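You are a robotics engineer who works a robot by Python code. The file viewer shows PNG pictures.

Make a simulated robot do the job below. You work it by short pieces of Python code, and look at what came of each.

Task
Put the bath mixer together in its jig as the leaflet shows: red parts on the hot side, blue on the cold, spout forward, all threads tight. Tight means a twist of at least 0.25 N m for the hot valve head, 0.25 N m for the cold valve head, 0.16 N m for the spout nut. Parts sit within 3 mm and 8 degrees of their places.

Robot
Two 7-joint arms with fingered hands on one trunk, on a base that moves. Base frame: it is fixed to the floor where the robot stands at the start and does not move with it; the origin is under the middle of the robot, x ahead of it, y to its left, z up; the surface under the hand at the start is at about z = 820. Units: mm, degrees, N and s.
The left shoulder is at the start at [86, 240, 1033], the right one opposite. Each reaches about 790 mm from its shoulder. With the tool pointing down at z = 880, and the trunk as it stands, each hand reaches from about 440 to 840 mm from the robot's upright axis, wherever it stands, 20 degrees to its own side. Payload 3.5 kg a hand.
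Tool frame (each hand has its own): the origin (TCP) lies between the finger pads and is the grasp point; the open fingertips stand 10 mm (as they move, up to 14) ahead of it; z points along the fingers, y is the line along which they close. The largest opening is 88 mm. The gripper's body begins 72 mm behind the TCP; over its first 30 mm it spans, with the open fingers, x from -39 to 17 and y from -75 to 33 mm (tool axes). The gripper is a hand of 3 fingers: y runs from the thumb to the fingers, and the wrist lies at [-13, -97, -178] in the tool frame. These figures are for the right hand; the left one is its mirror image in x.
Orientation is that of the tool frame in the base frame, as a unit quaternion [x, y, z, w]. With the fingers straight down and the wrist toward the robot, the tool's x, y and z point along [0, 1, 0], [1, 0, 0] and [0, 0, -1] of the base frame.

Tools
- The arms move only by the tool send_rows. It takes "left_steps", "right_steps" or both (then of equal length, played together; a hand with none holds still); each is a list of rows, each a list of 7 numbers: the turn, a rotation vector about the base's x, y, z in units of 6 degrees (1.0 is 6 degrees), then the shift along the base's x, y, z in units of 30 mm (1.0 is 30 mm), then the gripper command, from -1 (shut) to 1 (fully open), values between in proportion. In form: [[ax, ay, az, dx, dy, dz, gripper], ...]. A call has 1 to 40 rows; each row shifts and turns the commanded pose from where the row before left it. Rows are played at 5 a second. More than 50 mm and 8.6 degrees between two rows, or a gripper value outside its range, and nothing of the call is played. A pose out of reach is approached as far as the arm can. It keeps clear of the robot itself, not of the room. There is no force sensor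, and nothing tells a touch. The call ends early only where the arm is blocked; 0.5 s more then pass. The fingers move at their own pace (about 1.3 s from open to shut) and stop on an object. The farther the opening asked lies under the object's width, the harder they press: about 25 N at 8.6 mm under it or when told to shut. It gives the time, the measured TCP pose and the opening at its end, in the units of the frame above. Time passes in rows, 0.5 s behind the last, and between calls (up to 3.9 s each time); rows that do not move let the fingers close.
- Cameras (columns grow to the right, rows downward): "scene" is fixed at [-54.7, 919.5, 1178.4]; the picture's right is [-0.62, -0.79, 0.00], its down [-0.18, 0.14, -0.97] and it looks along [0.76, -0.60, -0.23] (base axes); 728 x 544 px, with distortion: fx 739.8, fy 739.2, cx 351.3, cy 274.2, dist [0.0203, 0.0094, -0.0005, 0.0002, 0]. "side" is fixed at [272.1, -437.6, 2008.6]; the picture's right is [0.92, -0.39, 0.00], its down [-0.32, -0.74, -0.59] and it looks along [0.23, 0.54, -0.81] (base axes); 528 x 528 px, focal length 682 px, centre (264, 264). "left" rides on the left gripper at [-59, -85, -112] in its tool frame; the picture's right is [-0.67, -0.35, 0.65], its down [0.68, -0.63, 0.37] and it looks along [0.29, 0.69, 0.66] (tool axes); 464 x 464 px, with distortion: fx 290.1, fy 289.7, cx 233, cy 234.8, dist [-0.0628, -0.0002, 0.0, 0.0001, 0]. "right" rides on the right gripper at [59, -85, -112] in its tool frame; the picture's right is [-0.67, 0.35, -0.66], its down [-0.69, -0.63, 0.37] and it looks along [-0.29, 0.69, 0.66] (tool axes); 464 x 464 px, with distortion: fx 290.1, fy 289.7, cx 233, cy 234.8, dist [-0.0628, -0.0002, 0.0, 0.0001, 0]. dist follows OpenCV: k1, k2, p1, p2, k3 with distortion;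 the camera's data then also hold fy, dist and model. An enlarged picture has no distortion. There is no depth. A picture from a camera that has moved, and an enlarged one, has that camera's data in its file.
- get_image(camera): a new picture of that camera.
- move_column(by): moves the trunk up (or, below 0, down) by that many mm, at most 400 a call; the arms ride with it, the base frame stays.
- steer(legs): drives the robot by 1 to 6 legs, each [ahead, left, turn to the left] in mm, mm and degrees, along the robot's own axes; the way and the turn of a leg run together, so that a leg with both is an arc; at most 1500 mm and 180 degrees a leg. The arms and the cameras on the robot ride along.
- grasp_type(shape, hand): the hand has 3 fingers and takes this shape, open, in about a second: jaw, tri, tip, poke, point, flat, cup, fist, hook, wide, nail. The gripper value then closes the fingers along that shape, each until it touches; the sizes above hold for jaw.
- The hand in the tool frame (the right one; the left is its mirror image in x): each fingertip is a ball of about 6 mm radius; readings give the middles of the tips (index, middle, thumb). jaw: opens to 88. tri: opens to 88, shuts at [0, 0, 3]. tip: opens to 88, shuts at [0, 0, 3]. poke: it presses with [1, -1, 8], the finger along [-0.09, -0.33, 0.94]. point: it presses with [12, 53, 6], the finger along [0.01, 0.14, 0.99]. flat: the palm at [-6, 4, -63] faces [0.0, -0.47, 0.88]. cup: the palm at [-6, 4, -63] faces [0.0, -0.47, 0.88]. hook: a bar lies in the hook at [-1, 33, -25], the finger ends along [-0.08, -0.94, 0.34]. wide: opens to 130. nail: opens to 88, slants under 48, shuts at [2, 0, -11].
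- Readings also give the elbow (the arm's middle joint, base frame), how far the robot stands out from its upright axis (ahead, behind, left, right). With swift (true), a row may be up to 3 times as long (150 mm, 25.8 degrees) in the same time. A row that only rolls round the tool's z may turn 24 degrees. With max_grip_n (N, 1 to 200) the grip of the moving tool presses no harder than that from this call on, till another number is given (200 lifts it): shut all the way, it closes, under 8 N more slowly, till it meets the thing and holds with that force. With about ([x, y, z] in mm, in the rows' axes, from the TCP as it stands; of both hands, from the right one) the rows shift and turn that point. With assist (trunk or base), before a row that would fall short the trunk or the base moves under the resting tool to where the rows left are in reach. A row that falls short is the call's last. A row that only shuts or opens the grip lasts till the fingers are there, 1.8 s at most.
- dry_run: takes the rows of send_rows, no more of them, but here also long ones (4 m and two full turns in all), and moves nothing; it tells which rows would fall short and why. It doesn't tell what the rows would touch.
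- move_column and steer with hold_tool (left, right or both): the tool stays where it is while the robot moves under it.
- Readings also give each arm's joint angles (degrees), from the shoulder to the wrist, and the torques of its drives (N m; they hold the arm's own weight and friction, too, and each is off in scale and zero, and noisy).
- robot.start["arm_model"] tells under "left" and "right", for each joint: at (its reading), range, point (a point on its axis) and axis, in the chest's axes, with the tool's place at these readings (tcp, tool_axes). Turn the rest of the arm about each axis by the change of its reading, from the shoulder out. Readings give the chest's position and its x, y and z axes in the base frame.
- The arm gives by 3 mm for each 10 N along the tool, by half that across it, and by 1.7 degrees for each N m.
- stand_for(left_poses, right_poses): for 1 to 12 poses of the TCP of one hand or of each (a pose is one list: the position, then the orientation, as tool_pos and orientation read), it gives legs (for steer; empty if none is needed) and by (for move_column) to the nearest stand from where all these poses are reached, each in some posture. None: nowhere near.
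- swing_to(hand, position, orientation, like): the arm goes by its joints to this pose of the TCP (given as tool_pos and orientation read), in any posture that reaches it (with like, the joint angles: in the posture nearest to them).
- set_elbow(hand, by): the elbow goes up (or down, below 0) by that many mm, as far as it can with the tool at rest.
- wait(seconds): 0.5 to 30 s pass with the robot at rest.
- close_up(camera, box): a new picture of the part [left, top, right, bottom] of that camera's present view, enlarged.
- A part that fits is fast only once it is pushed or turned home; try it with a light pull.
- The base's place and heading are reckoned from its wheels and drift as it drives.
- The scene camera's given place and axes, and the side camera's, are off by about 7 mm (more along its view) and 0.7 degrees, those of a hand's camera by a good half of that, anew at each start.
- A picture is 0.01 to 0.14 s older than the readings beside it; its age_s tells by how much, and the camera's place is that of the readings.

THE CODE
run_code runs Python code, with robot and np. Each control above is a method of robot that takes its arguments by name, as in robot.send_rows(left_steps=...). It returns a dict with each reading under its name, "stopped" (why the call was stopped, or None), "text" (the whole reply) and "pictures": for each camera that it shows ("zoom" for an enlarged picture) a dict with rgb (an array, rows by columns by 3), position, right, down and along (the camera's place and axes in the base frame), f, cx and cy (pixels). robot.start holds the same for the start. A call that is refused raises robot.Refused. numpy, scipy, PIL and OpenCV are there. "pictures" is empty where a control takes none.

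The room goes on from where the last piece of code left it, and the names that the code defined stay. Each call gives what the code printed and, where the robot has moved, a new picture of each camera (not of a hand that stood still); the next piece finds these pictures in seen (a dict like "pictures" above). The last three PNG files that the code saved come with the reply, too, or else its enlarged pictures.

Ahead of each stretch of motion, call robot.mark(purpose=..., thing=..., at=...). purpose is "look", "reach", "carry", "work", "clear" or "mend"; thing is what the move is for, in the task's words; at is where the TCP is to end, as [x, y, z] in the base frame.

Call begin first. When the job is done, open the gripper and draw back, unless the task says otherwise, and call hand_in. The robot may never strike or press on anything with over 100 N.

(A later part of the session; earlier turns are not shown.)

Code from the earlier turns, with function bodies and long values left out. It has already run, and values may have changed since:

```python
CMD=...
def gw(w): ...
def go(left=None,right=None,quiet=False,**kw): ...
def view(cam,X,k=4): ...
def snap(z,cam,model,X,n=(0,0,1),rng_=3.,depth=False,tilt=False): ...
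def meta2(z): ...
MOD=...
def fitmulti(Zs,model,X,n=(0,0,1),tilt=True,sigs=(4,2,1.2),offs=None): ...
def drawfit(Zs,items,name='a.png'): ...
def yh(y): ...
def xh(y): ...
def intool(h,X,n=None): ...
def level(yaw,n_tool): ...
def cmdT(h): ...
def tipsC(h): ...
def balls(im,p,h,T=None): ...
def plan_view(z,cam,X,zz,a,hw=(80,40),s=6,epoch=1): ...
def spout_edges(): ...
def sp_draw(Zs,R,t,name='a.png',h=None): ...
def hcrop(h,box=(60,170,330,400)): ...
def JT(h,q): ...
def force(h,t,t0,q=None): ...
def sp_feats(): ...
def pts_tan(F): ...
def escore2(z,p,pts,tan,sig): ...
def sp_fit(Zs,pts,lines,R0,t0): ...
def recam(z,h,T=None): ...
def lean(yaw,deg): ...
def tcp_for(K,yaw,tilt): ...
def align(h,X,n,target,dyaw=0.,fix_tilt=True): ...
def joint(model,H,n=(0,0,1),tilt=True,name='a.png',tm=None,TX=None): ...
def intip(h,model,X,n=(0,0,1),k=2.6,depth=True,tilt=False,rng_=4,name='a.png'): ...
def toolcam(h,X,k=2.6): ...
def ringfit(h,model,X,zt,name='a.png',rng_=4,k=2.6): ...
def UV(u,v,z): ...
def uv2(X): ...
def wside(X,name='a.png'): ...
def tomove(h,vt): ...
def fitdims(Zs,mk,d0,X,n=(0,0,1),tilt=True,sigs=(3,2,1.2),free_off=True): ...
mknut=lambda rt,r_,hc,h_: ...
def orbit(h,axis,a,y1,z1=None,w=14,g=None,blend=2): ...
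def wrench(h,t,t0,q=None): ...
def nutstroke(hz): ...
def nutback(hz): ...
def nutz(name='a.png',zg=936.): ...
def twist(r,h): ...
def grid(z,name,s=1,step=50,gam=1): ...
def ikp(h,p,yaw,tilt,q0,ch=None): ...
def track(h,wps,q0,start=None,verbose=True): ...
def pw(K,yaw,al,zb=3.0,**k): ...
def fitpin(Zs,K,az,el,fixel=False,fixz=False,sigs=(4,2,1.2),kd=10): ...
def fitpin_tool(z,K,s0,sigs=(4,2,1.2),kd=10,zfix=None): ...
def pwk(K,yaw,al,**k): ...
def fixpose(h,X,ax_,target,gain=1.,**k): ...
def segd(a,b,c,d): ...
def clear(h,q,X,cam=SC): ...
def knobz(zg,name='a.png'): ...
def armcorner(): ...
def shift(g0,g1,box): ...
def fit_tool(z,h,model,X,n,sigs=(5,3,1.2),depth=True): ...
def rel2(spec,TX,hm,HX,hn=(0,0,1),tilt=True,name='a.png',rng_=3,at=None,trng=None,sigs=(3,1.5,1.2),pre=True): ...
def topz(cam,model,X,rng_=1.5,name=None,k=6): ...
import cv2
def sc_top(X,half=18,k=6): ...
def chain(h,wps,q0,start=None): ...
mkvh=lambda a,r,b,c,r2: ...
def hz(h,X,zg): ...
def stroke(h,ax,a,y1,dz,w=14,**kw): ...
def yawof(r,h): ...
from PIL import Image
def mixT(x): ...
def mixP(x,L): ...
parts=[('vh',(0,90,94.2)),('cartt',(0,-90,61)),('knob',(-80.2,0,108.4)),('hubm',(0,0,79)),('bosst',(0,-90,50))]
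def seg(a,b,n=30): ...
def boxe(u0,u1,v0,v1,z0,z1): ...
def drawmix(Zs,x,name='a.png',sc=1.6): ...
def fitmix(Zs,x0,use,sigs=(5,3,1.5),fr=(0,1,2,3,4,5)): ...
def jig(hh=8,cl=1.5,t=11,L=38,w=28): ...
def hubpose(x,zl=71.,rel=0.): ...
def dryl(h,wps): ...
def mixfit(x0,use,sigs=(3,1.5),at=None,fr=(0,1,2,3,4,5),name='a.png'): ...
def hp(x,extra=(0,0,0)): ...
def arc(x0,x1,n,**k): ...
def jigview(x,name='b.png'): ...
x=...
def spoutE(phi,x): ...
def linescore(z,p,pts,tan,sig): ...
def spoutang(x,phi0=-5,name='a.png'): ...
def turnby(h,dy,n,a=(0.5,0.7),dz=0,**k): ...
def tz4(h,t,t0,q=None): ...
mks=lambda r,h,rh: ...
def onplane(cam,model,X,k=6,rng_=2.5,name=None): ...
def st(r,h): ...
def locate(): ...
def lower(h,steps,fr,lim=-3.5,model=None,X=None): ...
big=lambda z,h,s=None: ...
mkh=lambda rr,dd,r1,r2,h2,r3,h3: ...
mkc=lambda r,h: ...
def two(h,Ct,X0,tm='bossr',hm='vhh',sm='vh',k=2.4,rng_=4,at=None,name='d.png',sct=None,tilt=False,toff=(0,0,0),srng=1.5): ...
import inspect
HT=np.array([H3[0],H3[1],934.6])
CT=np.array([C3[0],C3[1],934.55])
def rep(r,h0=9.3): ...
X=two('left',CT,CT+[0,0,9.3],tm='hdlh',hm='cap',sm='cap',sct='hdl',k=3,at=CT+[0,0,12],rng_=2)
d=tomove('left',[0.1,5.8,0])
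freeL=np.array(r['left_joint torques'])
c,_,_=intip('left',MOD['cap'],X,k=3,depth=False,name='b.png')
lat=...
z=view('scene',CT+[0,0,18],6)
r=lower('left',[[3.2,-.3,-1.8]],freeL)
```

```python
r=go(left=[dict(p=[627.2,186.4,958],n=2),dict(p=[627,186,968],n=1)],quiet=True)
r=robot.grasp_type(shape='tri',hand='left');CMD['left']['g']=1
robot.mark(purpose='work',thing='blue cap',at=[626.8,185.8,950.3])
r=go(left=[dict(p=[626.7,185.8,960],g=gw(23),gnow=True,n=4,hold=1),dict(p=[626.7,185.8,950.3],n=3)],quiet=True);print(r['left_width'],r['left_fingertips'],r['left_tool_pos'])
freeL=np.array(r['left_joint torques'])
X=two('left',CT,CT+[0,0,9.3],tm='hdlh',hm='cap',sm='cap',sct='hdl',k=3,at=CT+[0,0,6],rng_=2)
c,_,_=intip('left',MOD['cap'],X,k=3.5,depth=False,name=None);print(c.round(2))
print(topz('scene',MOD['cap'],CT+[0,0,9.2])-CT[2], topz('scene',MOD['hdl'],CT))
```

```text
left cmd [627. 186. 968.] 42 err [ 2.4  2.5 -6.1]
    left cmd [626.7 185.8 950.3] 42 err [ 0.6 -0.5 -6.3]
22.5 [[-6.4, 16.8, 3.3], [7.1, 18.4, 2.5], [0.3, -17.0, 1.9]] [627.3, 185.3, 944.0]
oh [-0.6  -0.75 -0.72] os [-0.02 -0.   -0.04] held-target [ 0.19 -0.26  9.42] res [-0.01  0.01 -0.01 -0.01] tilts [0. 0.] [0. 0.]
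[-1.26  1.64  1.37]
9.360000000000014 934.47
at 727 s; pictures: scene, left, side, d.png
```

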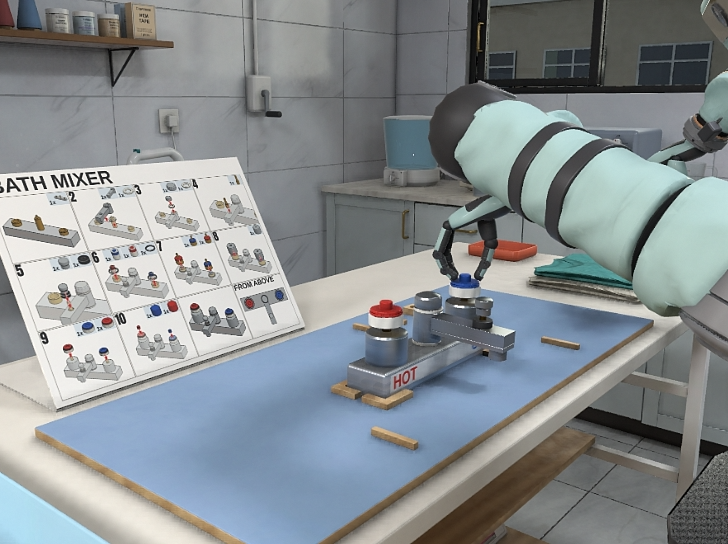

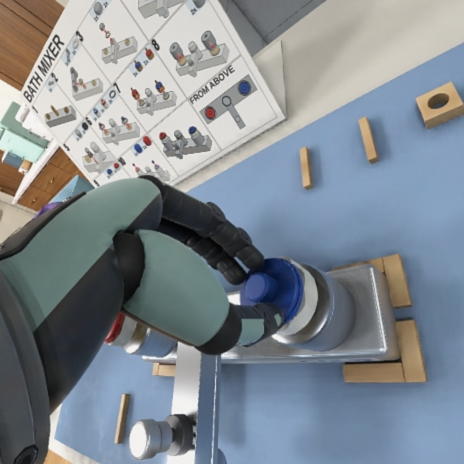

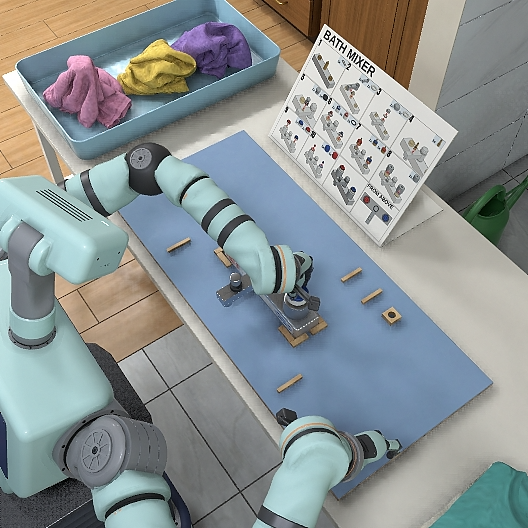

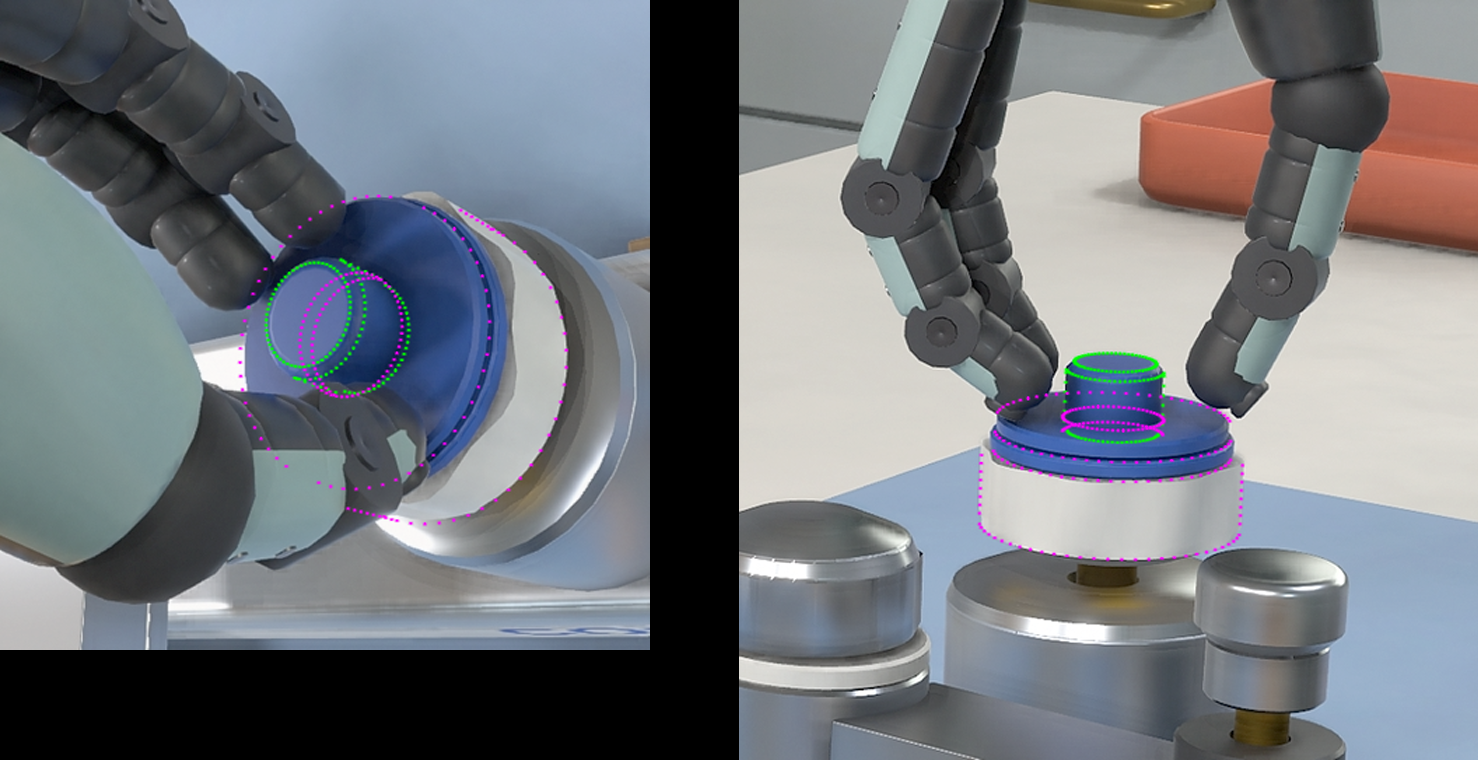

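```python
r=go(left=[dict(g=-1,gnow=True,d=tomove('left',[-.6,1.4,0]),n=1,hold=6)],quiet=True,max_grip_n=4.5)
def rep2(r,h0=9.3):
    F=force('left',r['left_joint torques'],freeL);t=topz('scene',MOD['cap'],CT+[0,0,h0],name='a.png')-CT[2]
    c=intip('left',MOD['cap'],CT+[0,0,t],k=3.5,depth=False,name=None)[0]
    print('   w',r['left_width'],r['left_fingertips'],r['left_tool_pos'],'F',F.round(1),'top',round(t,2),'intool',c.round(1));return F,t
F,t=rep2(r);Image.open('a.png').save('b.png')
for i in range(3):
    if F[2]>2 or t>9.75: break
    r=go(left=[dict(d=[0,0,1.2],n=1)],quiet=True);F,t=rep2(r)
```

```text
left cmd [628.14 186.29 950.3 ] 42 err [ 2.46  2.11 -6.1 ]
   w 9.9 [[-7.0, 9.3, 2.7], [7.0, 8.7, 3.3], [0.3, -13.2, 2.9]] [630.6, 188.4, 944.2] F [ 1.3 -0.   0. ] top 9.29 intool [-0.6 -1.2  0.2]
    left cmd [628.14 186.29 951.5 ] 42 err [ 2.46  2.21 -6.9 ]
   w 9.8 [[-7.0, 9.3, 2.7], [7.0, 8.7, 3.3], [0.3, -13.2, 2.9]] [630.6, 188.5, 944.6] F [ 1.8 -0.2  2.5] top 9.31 intool [-0.6 -1.3  0.6]
at 729 s; pictures: scene, left, side, b.png, a.png
```

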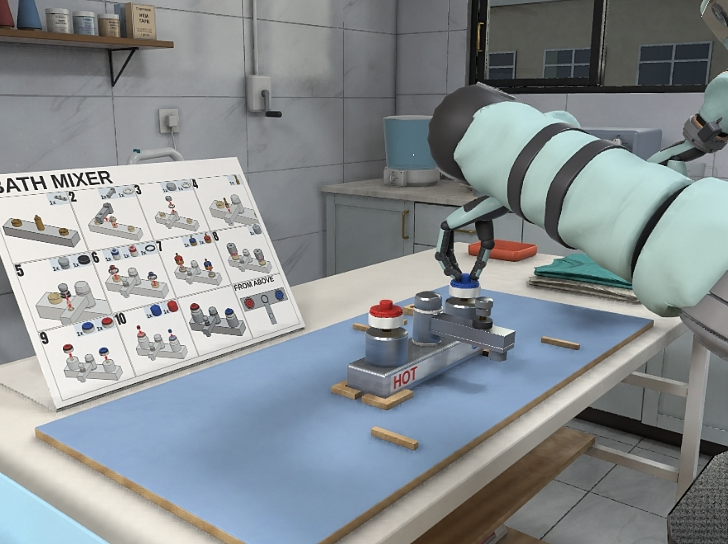

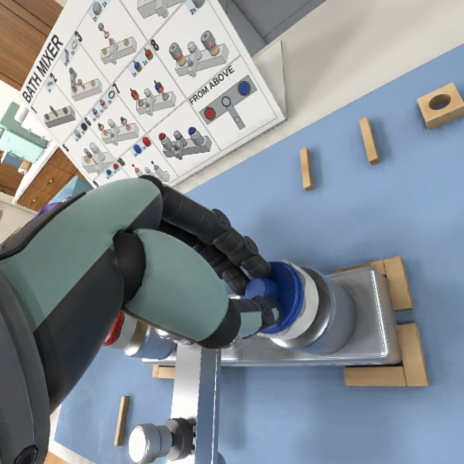

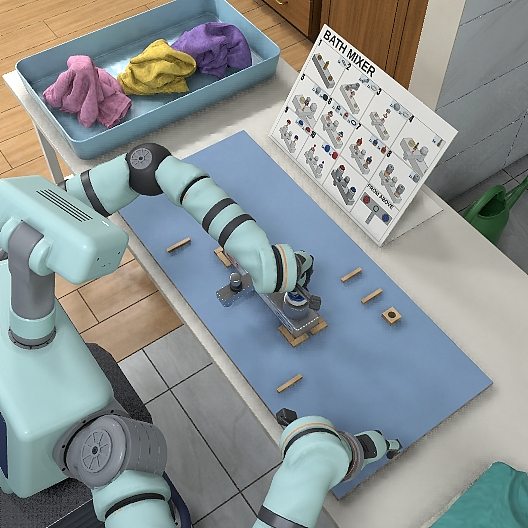

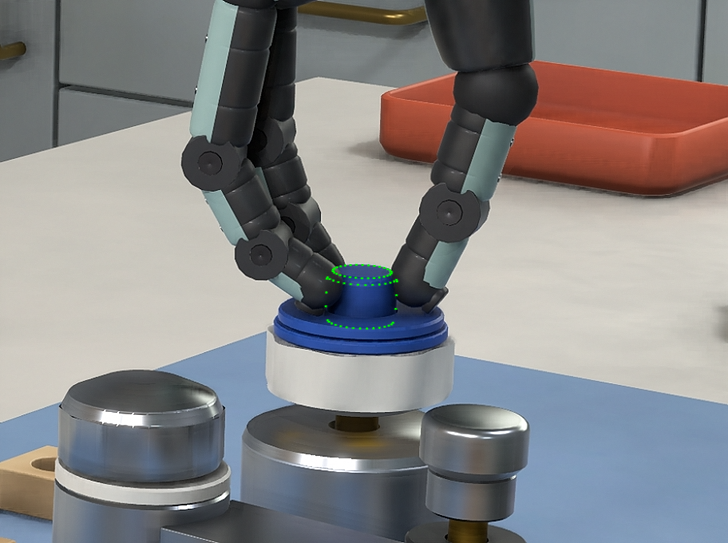

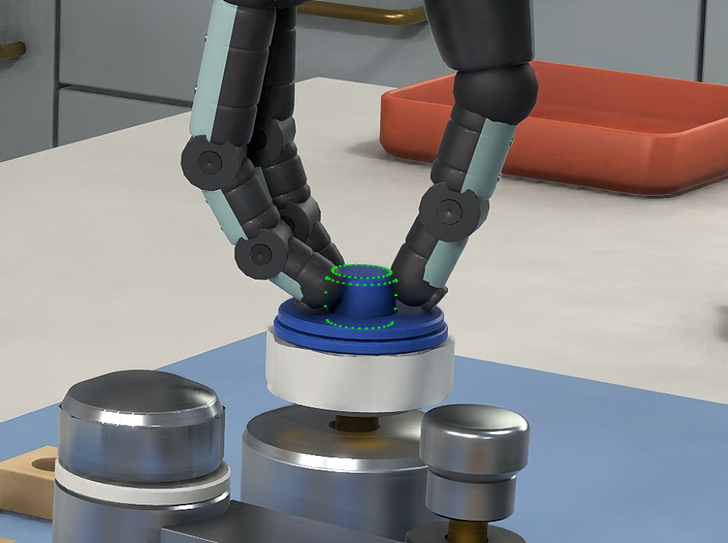

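```python
robot.mark(purpose='clear',thing='blue cap',at=[540,480,1030])
r=go(left=[dict(g=gw(34),gnow=True,d=[0,0,-.5],n=1,hold=1)],quiet=True);print(r['left_width'])
w=[dict(d=[0,0,45],n=2,via=True),dict(p=[590,320,1025],g=1,via=True),dict(p=[540,480,1030],yaw=45)]
dryl('left',w)
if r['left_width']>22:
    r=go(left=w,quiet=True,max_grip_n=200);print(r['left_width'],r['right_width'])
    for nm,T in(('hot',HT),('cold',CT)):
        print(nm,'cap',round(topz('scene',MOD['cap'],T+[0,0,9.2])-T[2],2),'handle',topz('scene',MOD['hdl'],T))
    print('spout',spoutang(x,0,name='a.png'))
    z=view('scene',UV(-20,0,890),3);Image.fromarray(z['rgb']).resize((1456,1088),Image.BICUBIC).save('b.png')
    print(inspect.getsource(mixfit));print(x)
```

```text
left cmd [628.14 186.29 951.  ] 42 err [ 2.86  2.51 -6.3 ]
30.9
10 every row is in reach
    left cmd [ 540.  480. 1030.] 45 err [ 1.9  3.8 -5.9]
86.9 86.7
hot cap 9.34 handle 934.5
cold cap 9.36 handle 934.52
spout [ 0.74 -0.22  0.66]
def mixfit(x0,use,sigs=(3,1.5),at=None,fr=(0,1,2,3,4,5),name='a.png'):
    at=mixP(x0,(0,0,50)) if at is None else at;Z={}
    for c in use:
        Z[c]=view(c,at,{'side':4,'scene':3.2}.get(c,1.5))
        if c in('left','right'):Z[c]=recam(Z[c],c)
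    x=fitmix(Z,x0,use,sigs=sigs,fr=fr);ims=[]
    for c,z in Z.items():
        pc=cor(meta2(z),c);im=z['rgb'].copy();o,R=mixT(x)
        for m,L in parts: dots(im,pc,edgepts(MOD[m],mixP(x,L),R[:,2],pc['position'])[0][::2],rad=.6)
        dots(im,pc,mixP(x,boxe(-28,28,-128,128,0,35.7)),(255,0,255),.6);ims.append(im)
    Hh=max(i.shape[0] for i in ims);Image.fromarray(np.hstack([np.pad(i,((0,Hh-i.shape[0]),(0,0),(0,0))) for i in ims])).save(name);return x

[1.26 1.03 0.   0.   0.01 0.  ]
at 733 s; pictures: scene, left, side, a.png, b.png
```

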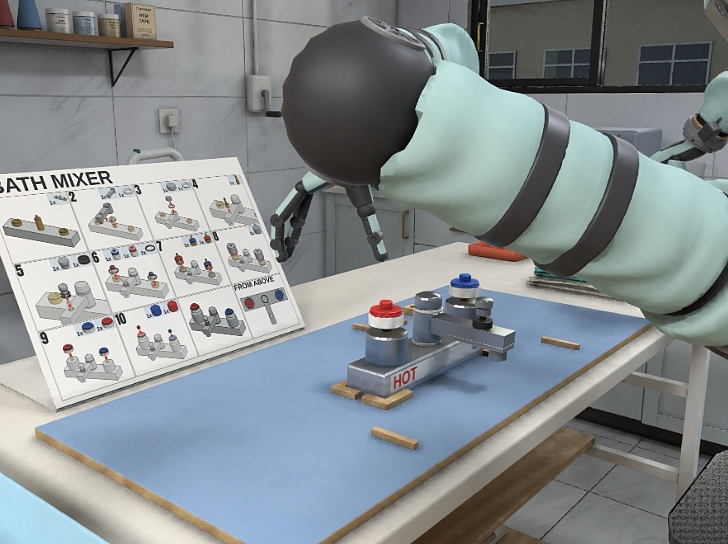

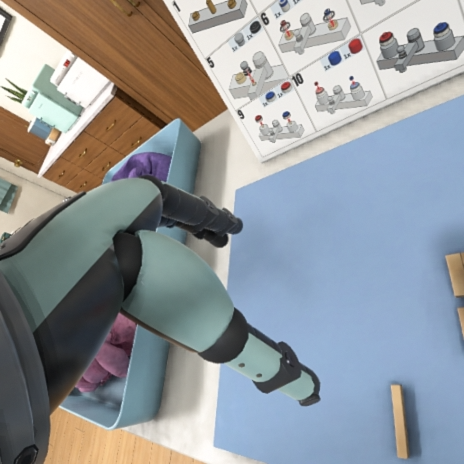

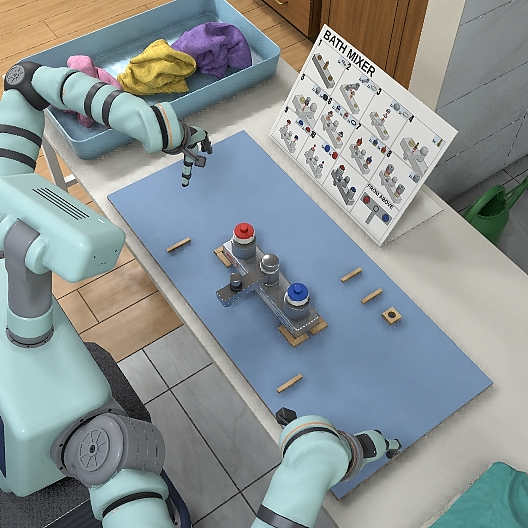

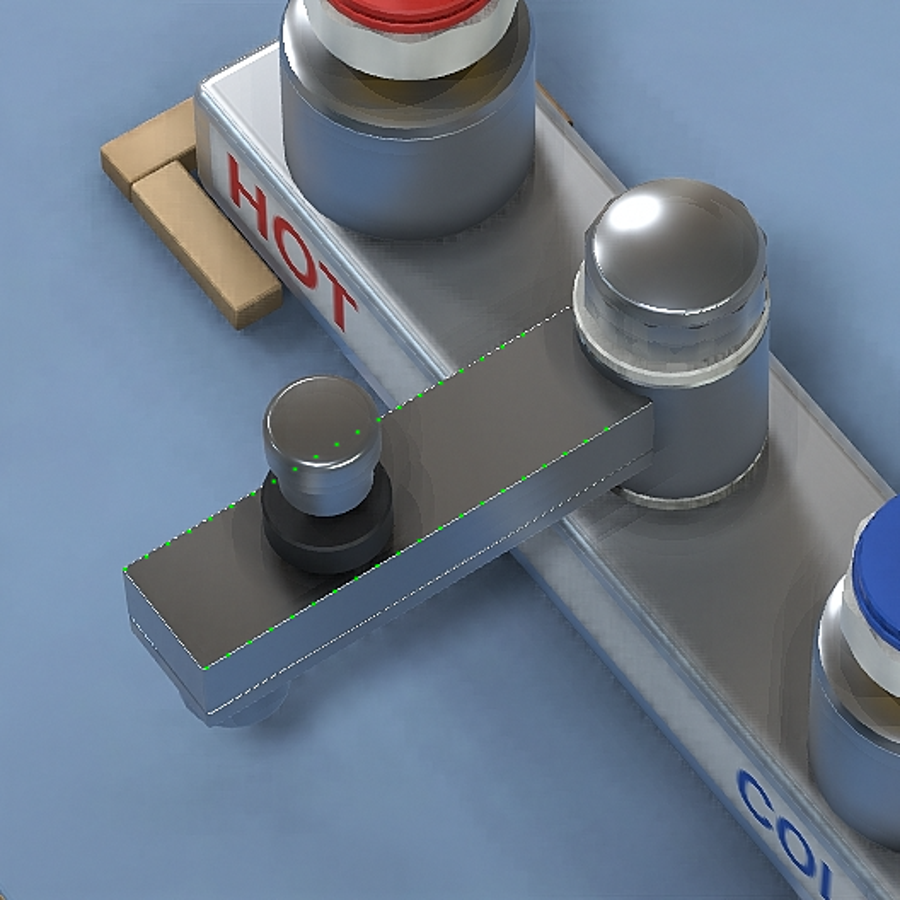

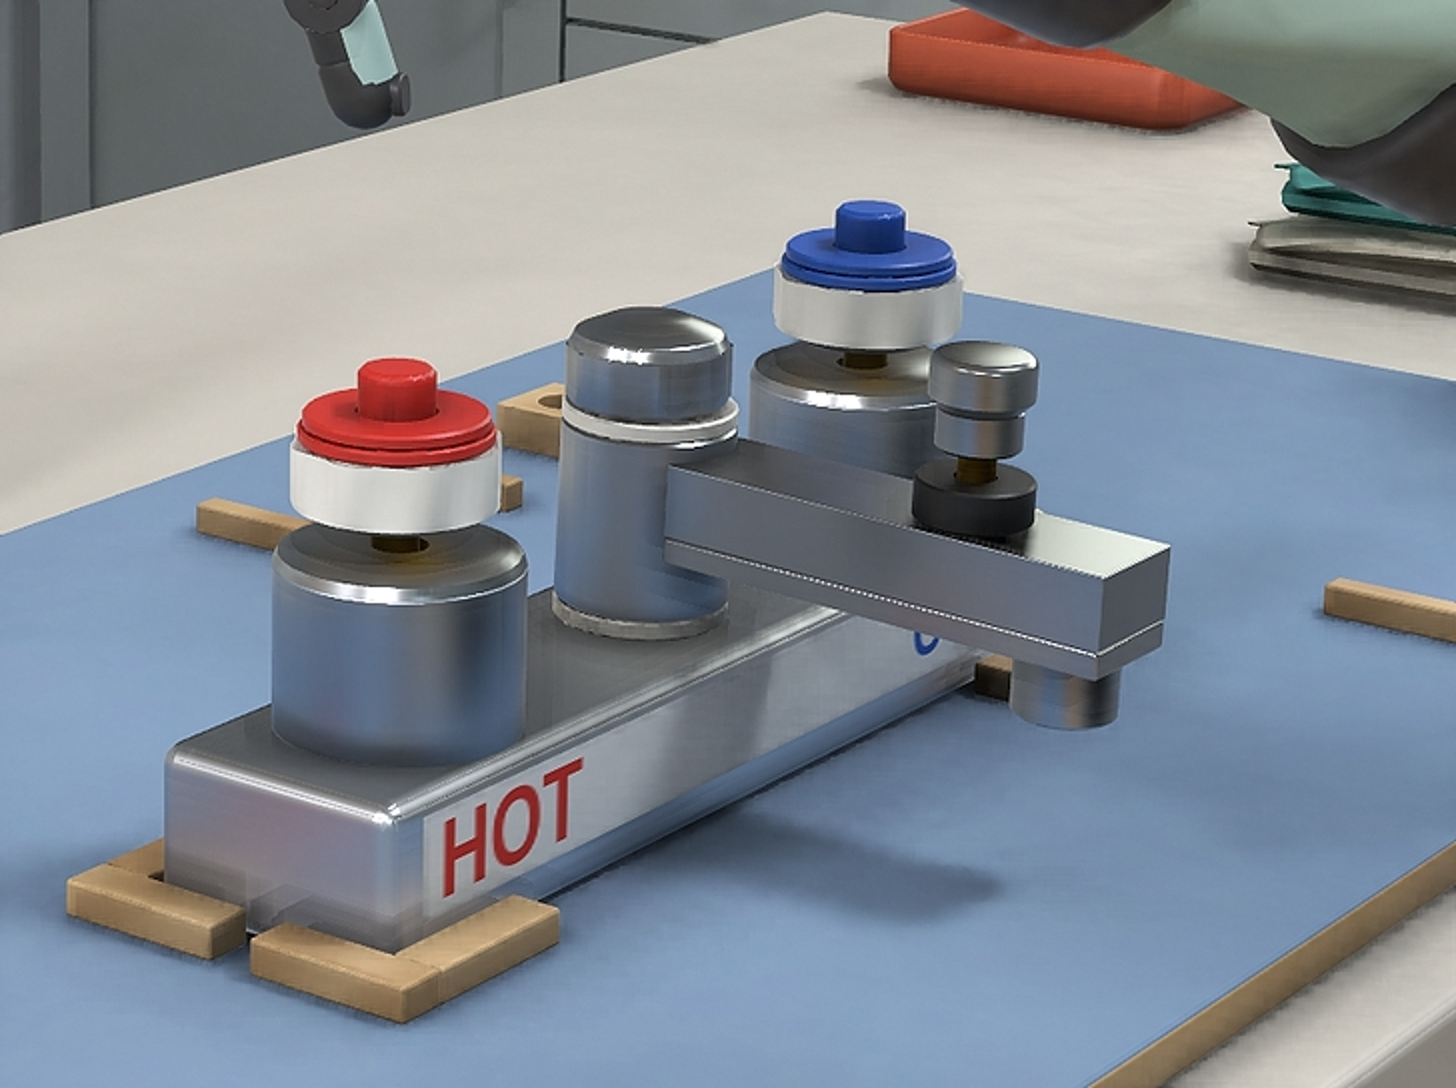

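```python
z=robot.close_up(camera='left',box=[360,0,464,104])['pictures']['zoom'];a=cv2.resize(z['rgb'],None,fx=1.6,fy=1.6,interpolation=cv2.INTER_CUBIC)
z=robot.close_up(camera='scene',box=[175,270,305,367])['pictures']['zoom'];b_=z['rgb']
Hh=max(a.shape[0],b_.shape[0]);Image.fromarray(np.hstack([np.pad(i,((0,Hh-i.shape[0]),(0,0),(0,0))) for i in (a,b_)])).save('c.png')
xf=mixfit(x,['side','scene'],name='a.png');print(np.round(xf,2),np.round(x,2))
z=robot.close_up(camera='side',box=[90,110,500,520])['pictures']['zoom'];Image.fromarray(z['rgb']).resize((1056,1056),Image.BICUBIC).save('b.png')
```

```text
Traceback (most recent call last):
  File "code242", line 8, in mixfit
    x=fitmix(Z,x0,use,sigs=sigs,fr=fr);ims=[]
  File "code235", line 32, in fitmix
    for s in sigs: y=minimize(cost,y,method='Nelder-Mead',options=dict(initial_simplex=np.vstack([y,y+np.eye(len(y))*s*.4]),xatol=.02,fatol=1e-5,maxfev=2500)).x
                     ~~~~~~~~^^^^^^^^^^^^^^^^^^^^^^^^^^^^^^^^^^^^^^^^^^^^^^^^^^^^^^^^^^^^^^^^^^^^^^^^^^^^^^^^^^^^^^^^^^^^^^^^^^^^^^^^^^^^^^^^^^^^^^^^^^^^^^^^^
  File "code235", line 30, in cost
    x=un(y);o,R=mixT(x);return -sum(escore(Zs[c],ps[c],MOD[m],mixP(x,L),R[:,2],s) for c in Zs for m,L in parts if m in use[c])
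                                ~~~^^^^^^^^^^^^^^^^^^^^^^^^^^^^^^^^^^^^^^^^^^^^^^^^^^^^^^^^^^^^^^^^^^^^^^^^^^^^^^^^^^^^^^^^^^^
  File "code235", line 30, in <genexpr>
    x=un(y);o,R=mixT(x);return -sum(escore(Zs[c],ps[c],MOD[m],mixP(x,L),R[:,2],s) for c in Zs for m,L in parts if m in use[c])
                                                                                                                       ~~~^^^
TypeError: list indices must be integers or slices, not str
at 733 s; pictures: c.png
```

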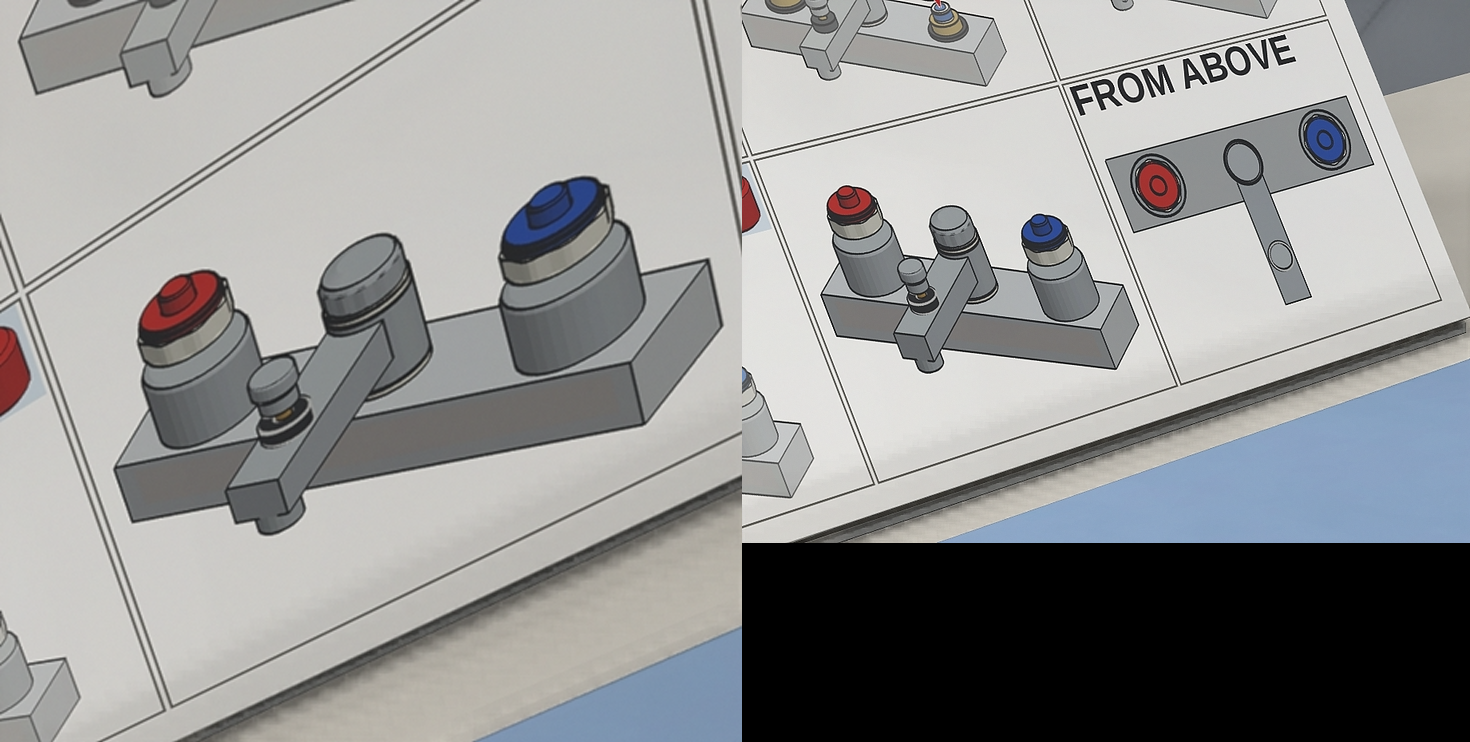

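```python
print(parts)
ok=[m for m,L in parts if m not in('vh','vhh','boss','bossr','stem','cart')]
xf=mixfit(x,{'side':ok,'scene':ok},name='a.png');print(np.round(xf,2),np.round(x,2))
z=robot.close_up(camera='side',box=[90,110,500,520])['pictures']['zoom'];Image.fromarray(z['rgb']).resize((1056,1056),Image.BICUBIC).save('b.png')
```

```text
[('vh', (0, 90, 94.2)), ('cartt', (0, -90, 61)), ('knob', (-80.2, 0, 108.4)), ('hubm', (0, 0, 79)), ('bosst', (0, -90, 50))]
[ 1.61 -0.42  1.41 -0.64 -0.75  0.93] [1.26 1.03 0.   0.   0.01 0.  ]
at 733 s; pictures: a.png, b.png
```

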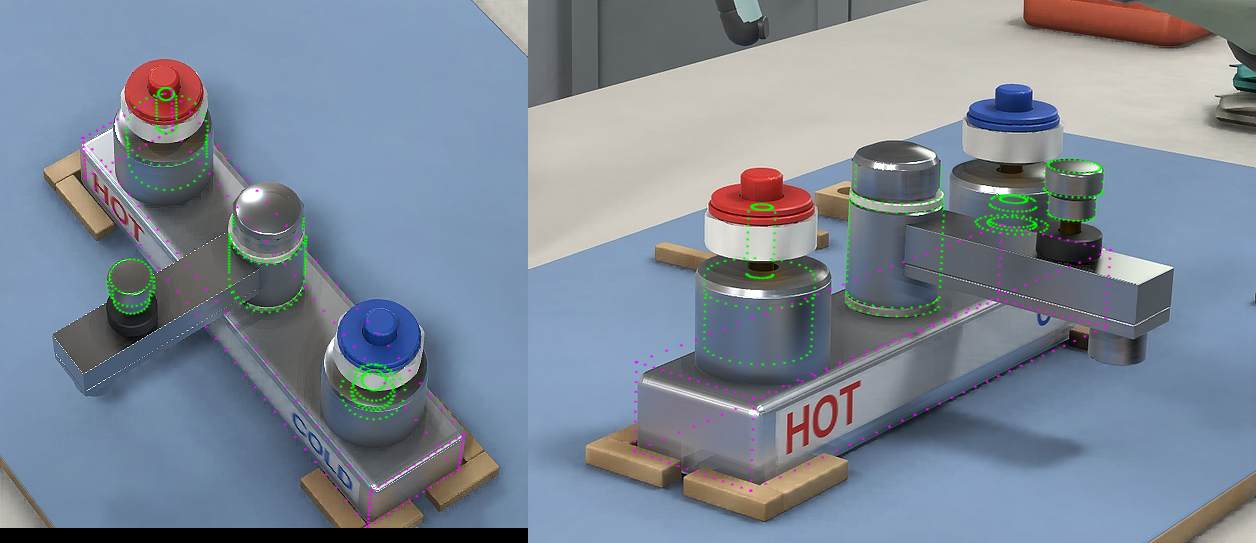

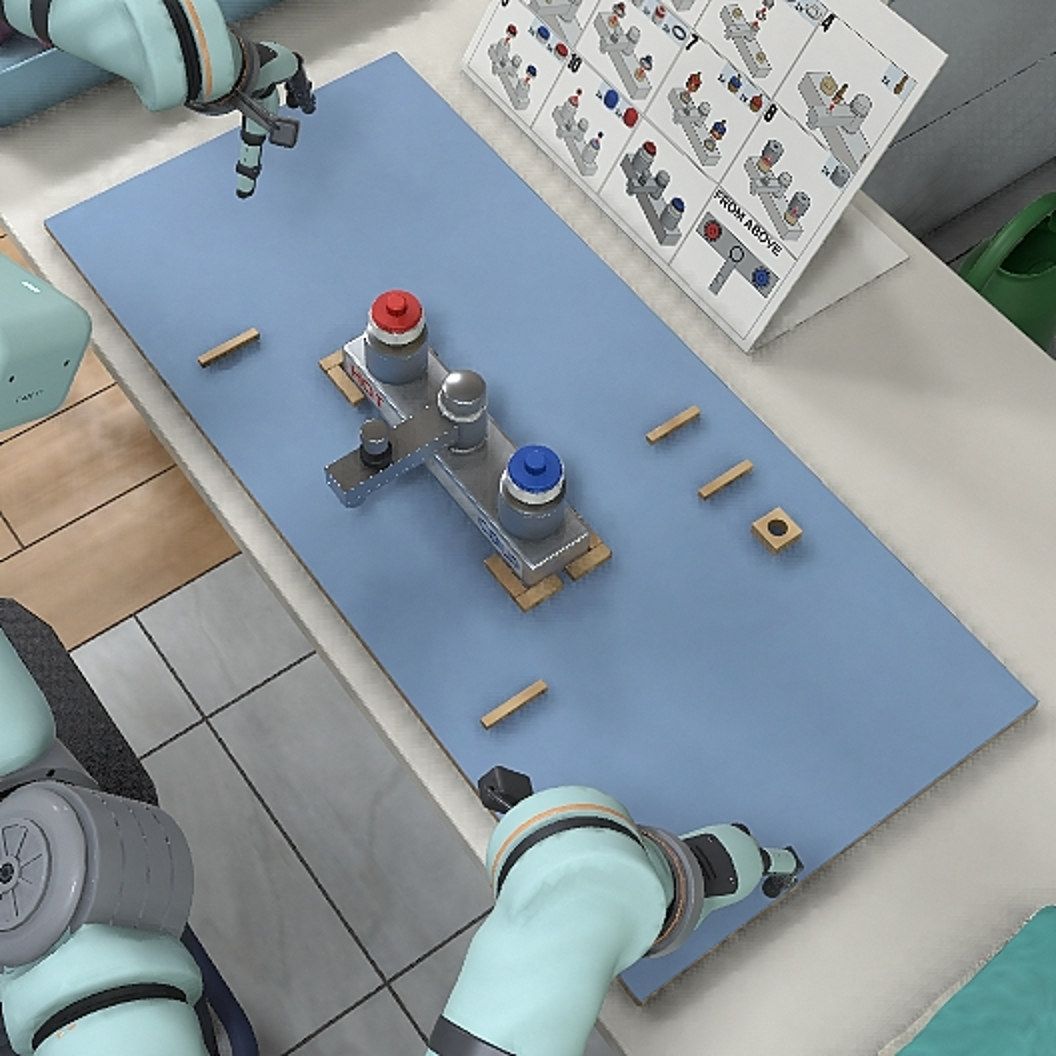

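Request:
hand_in()

```text
Handed in.
```

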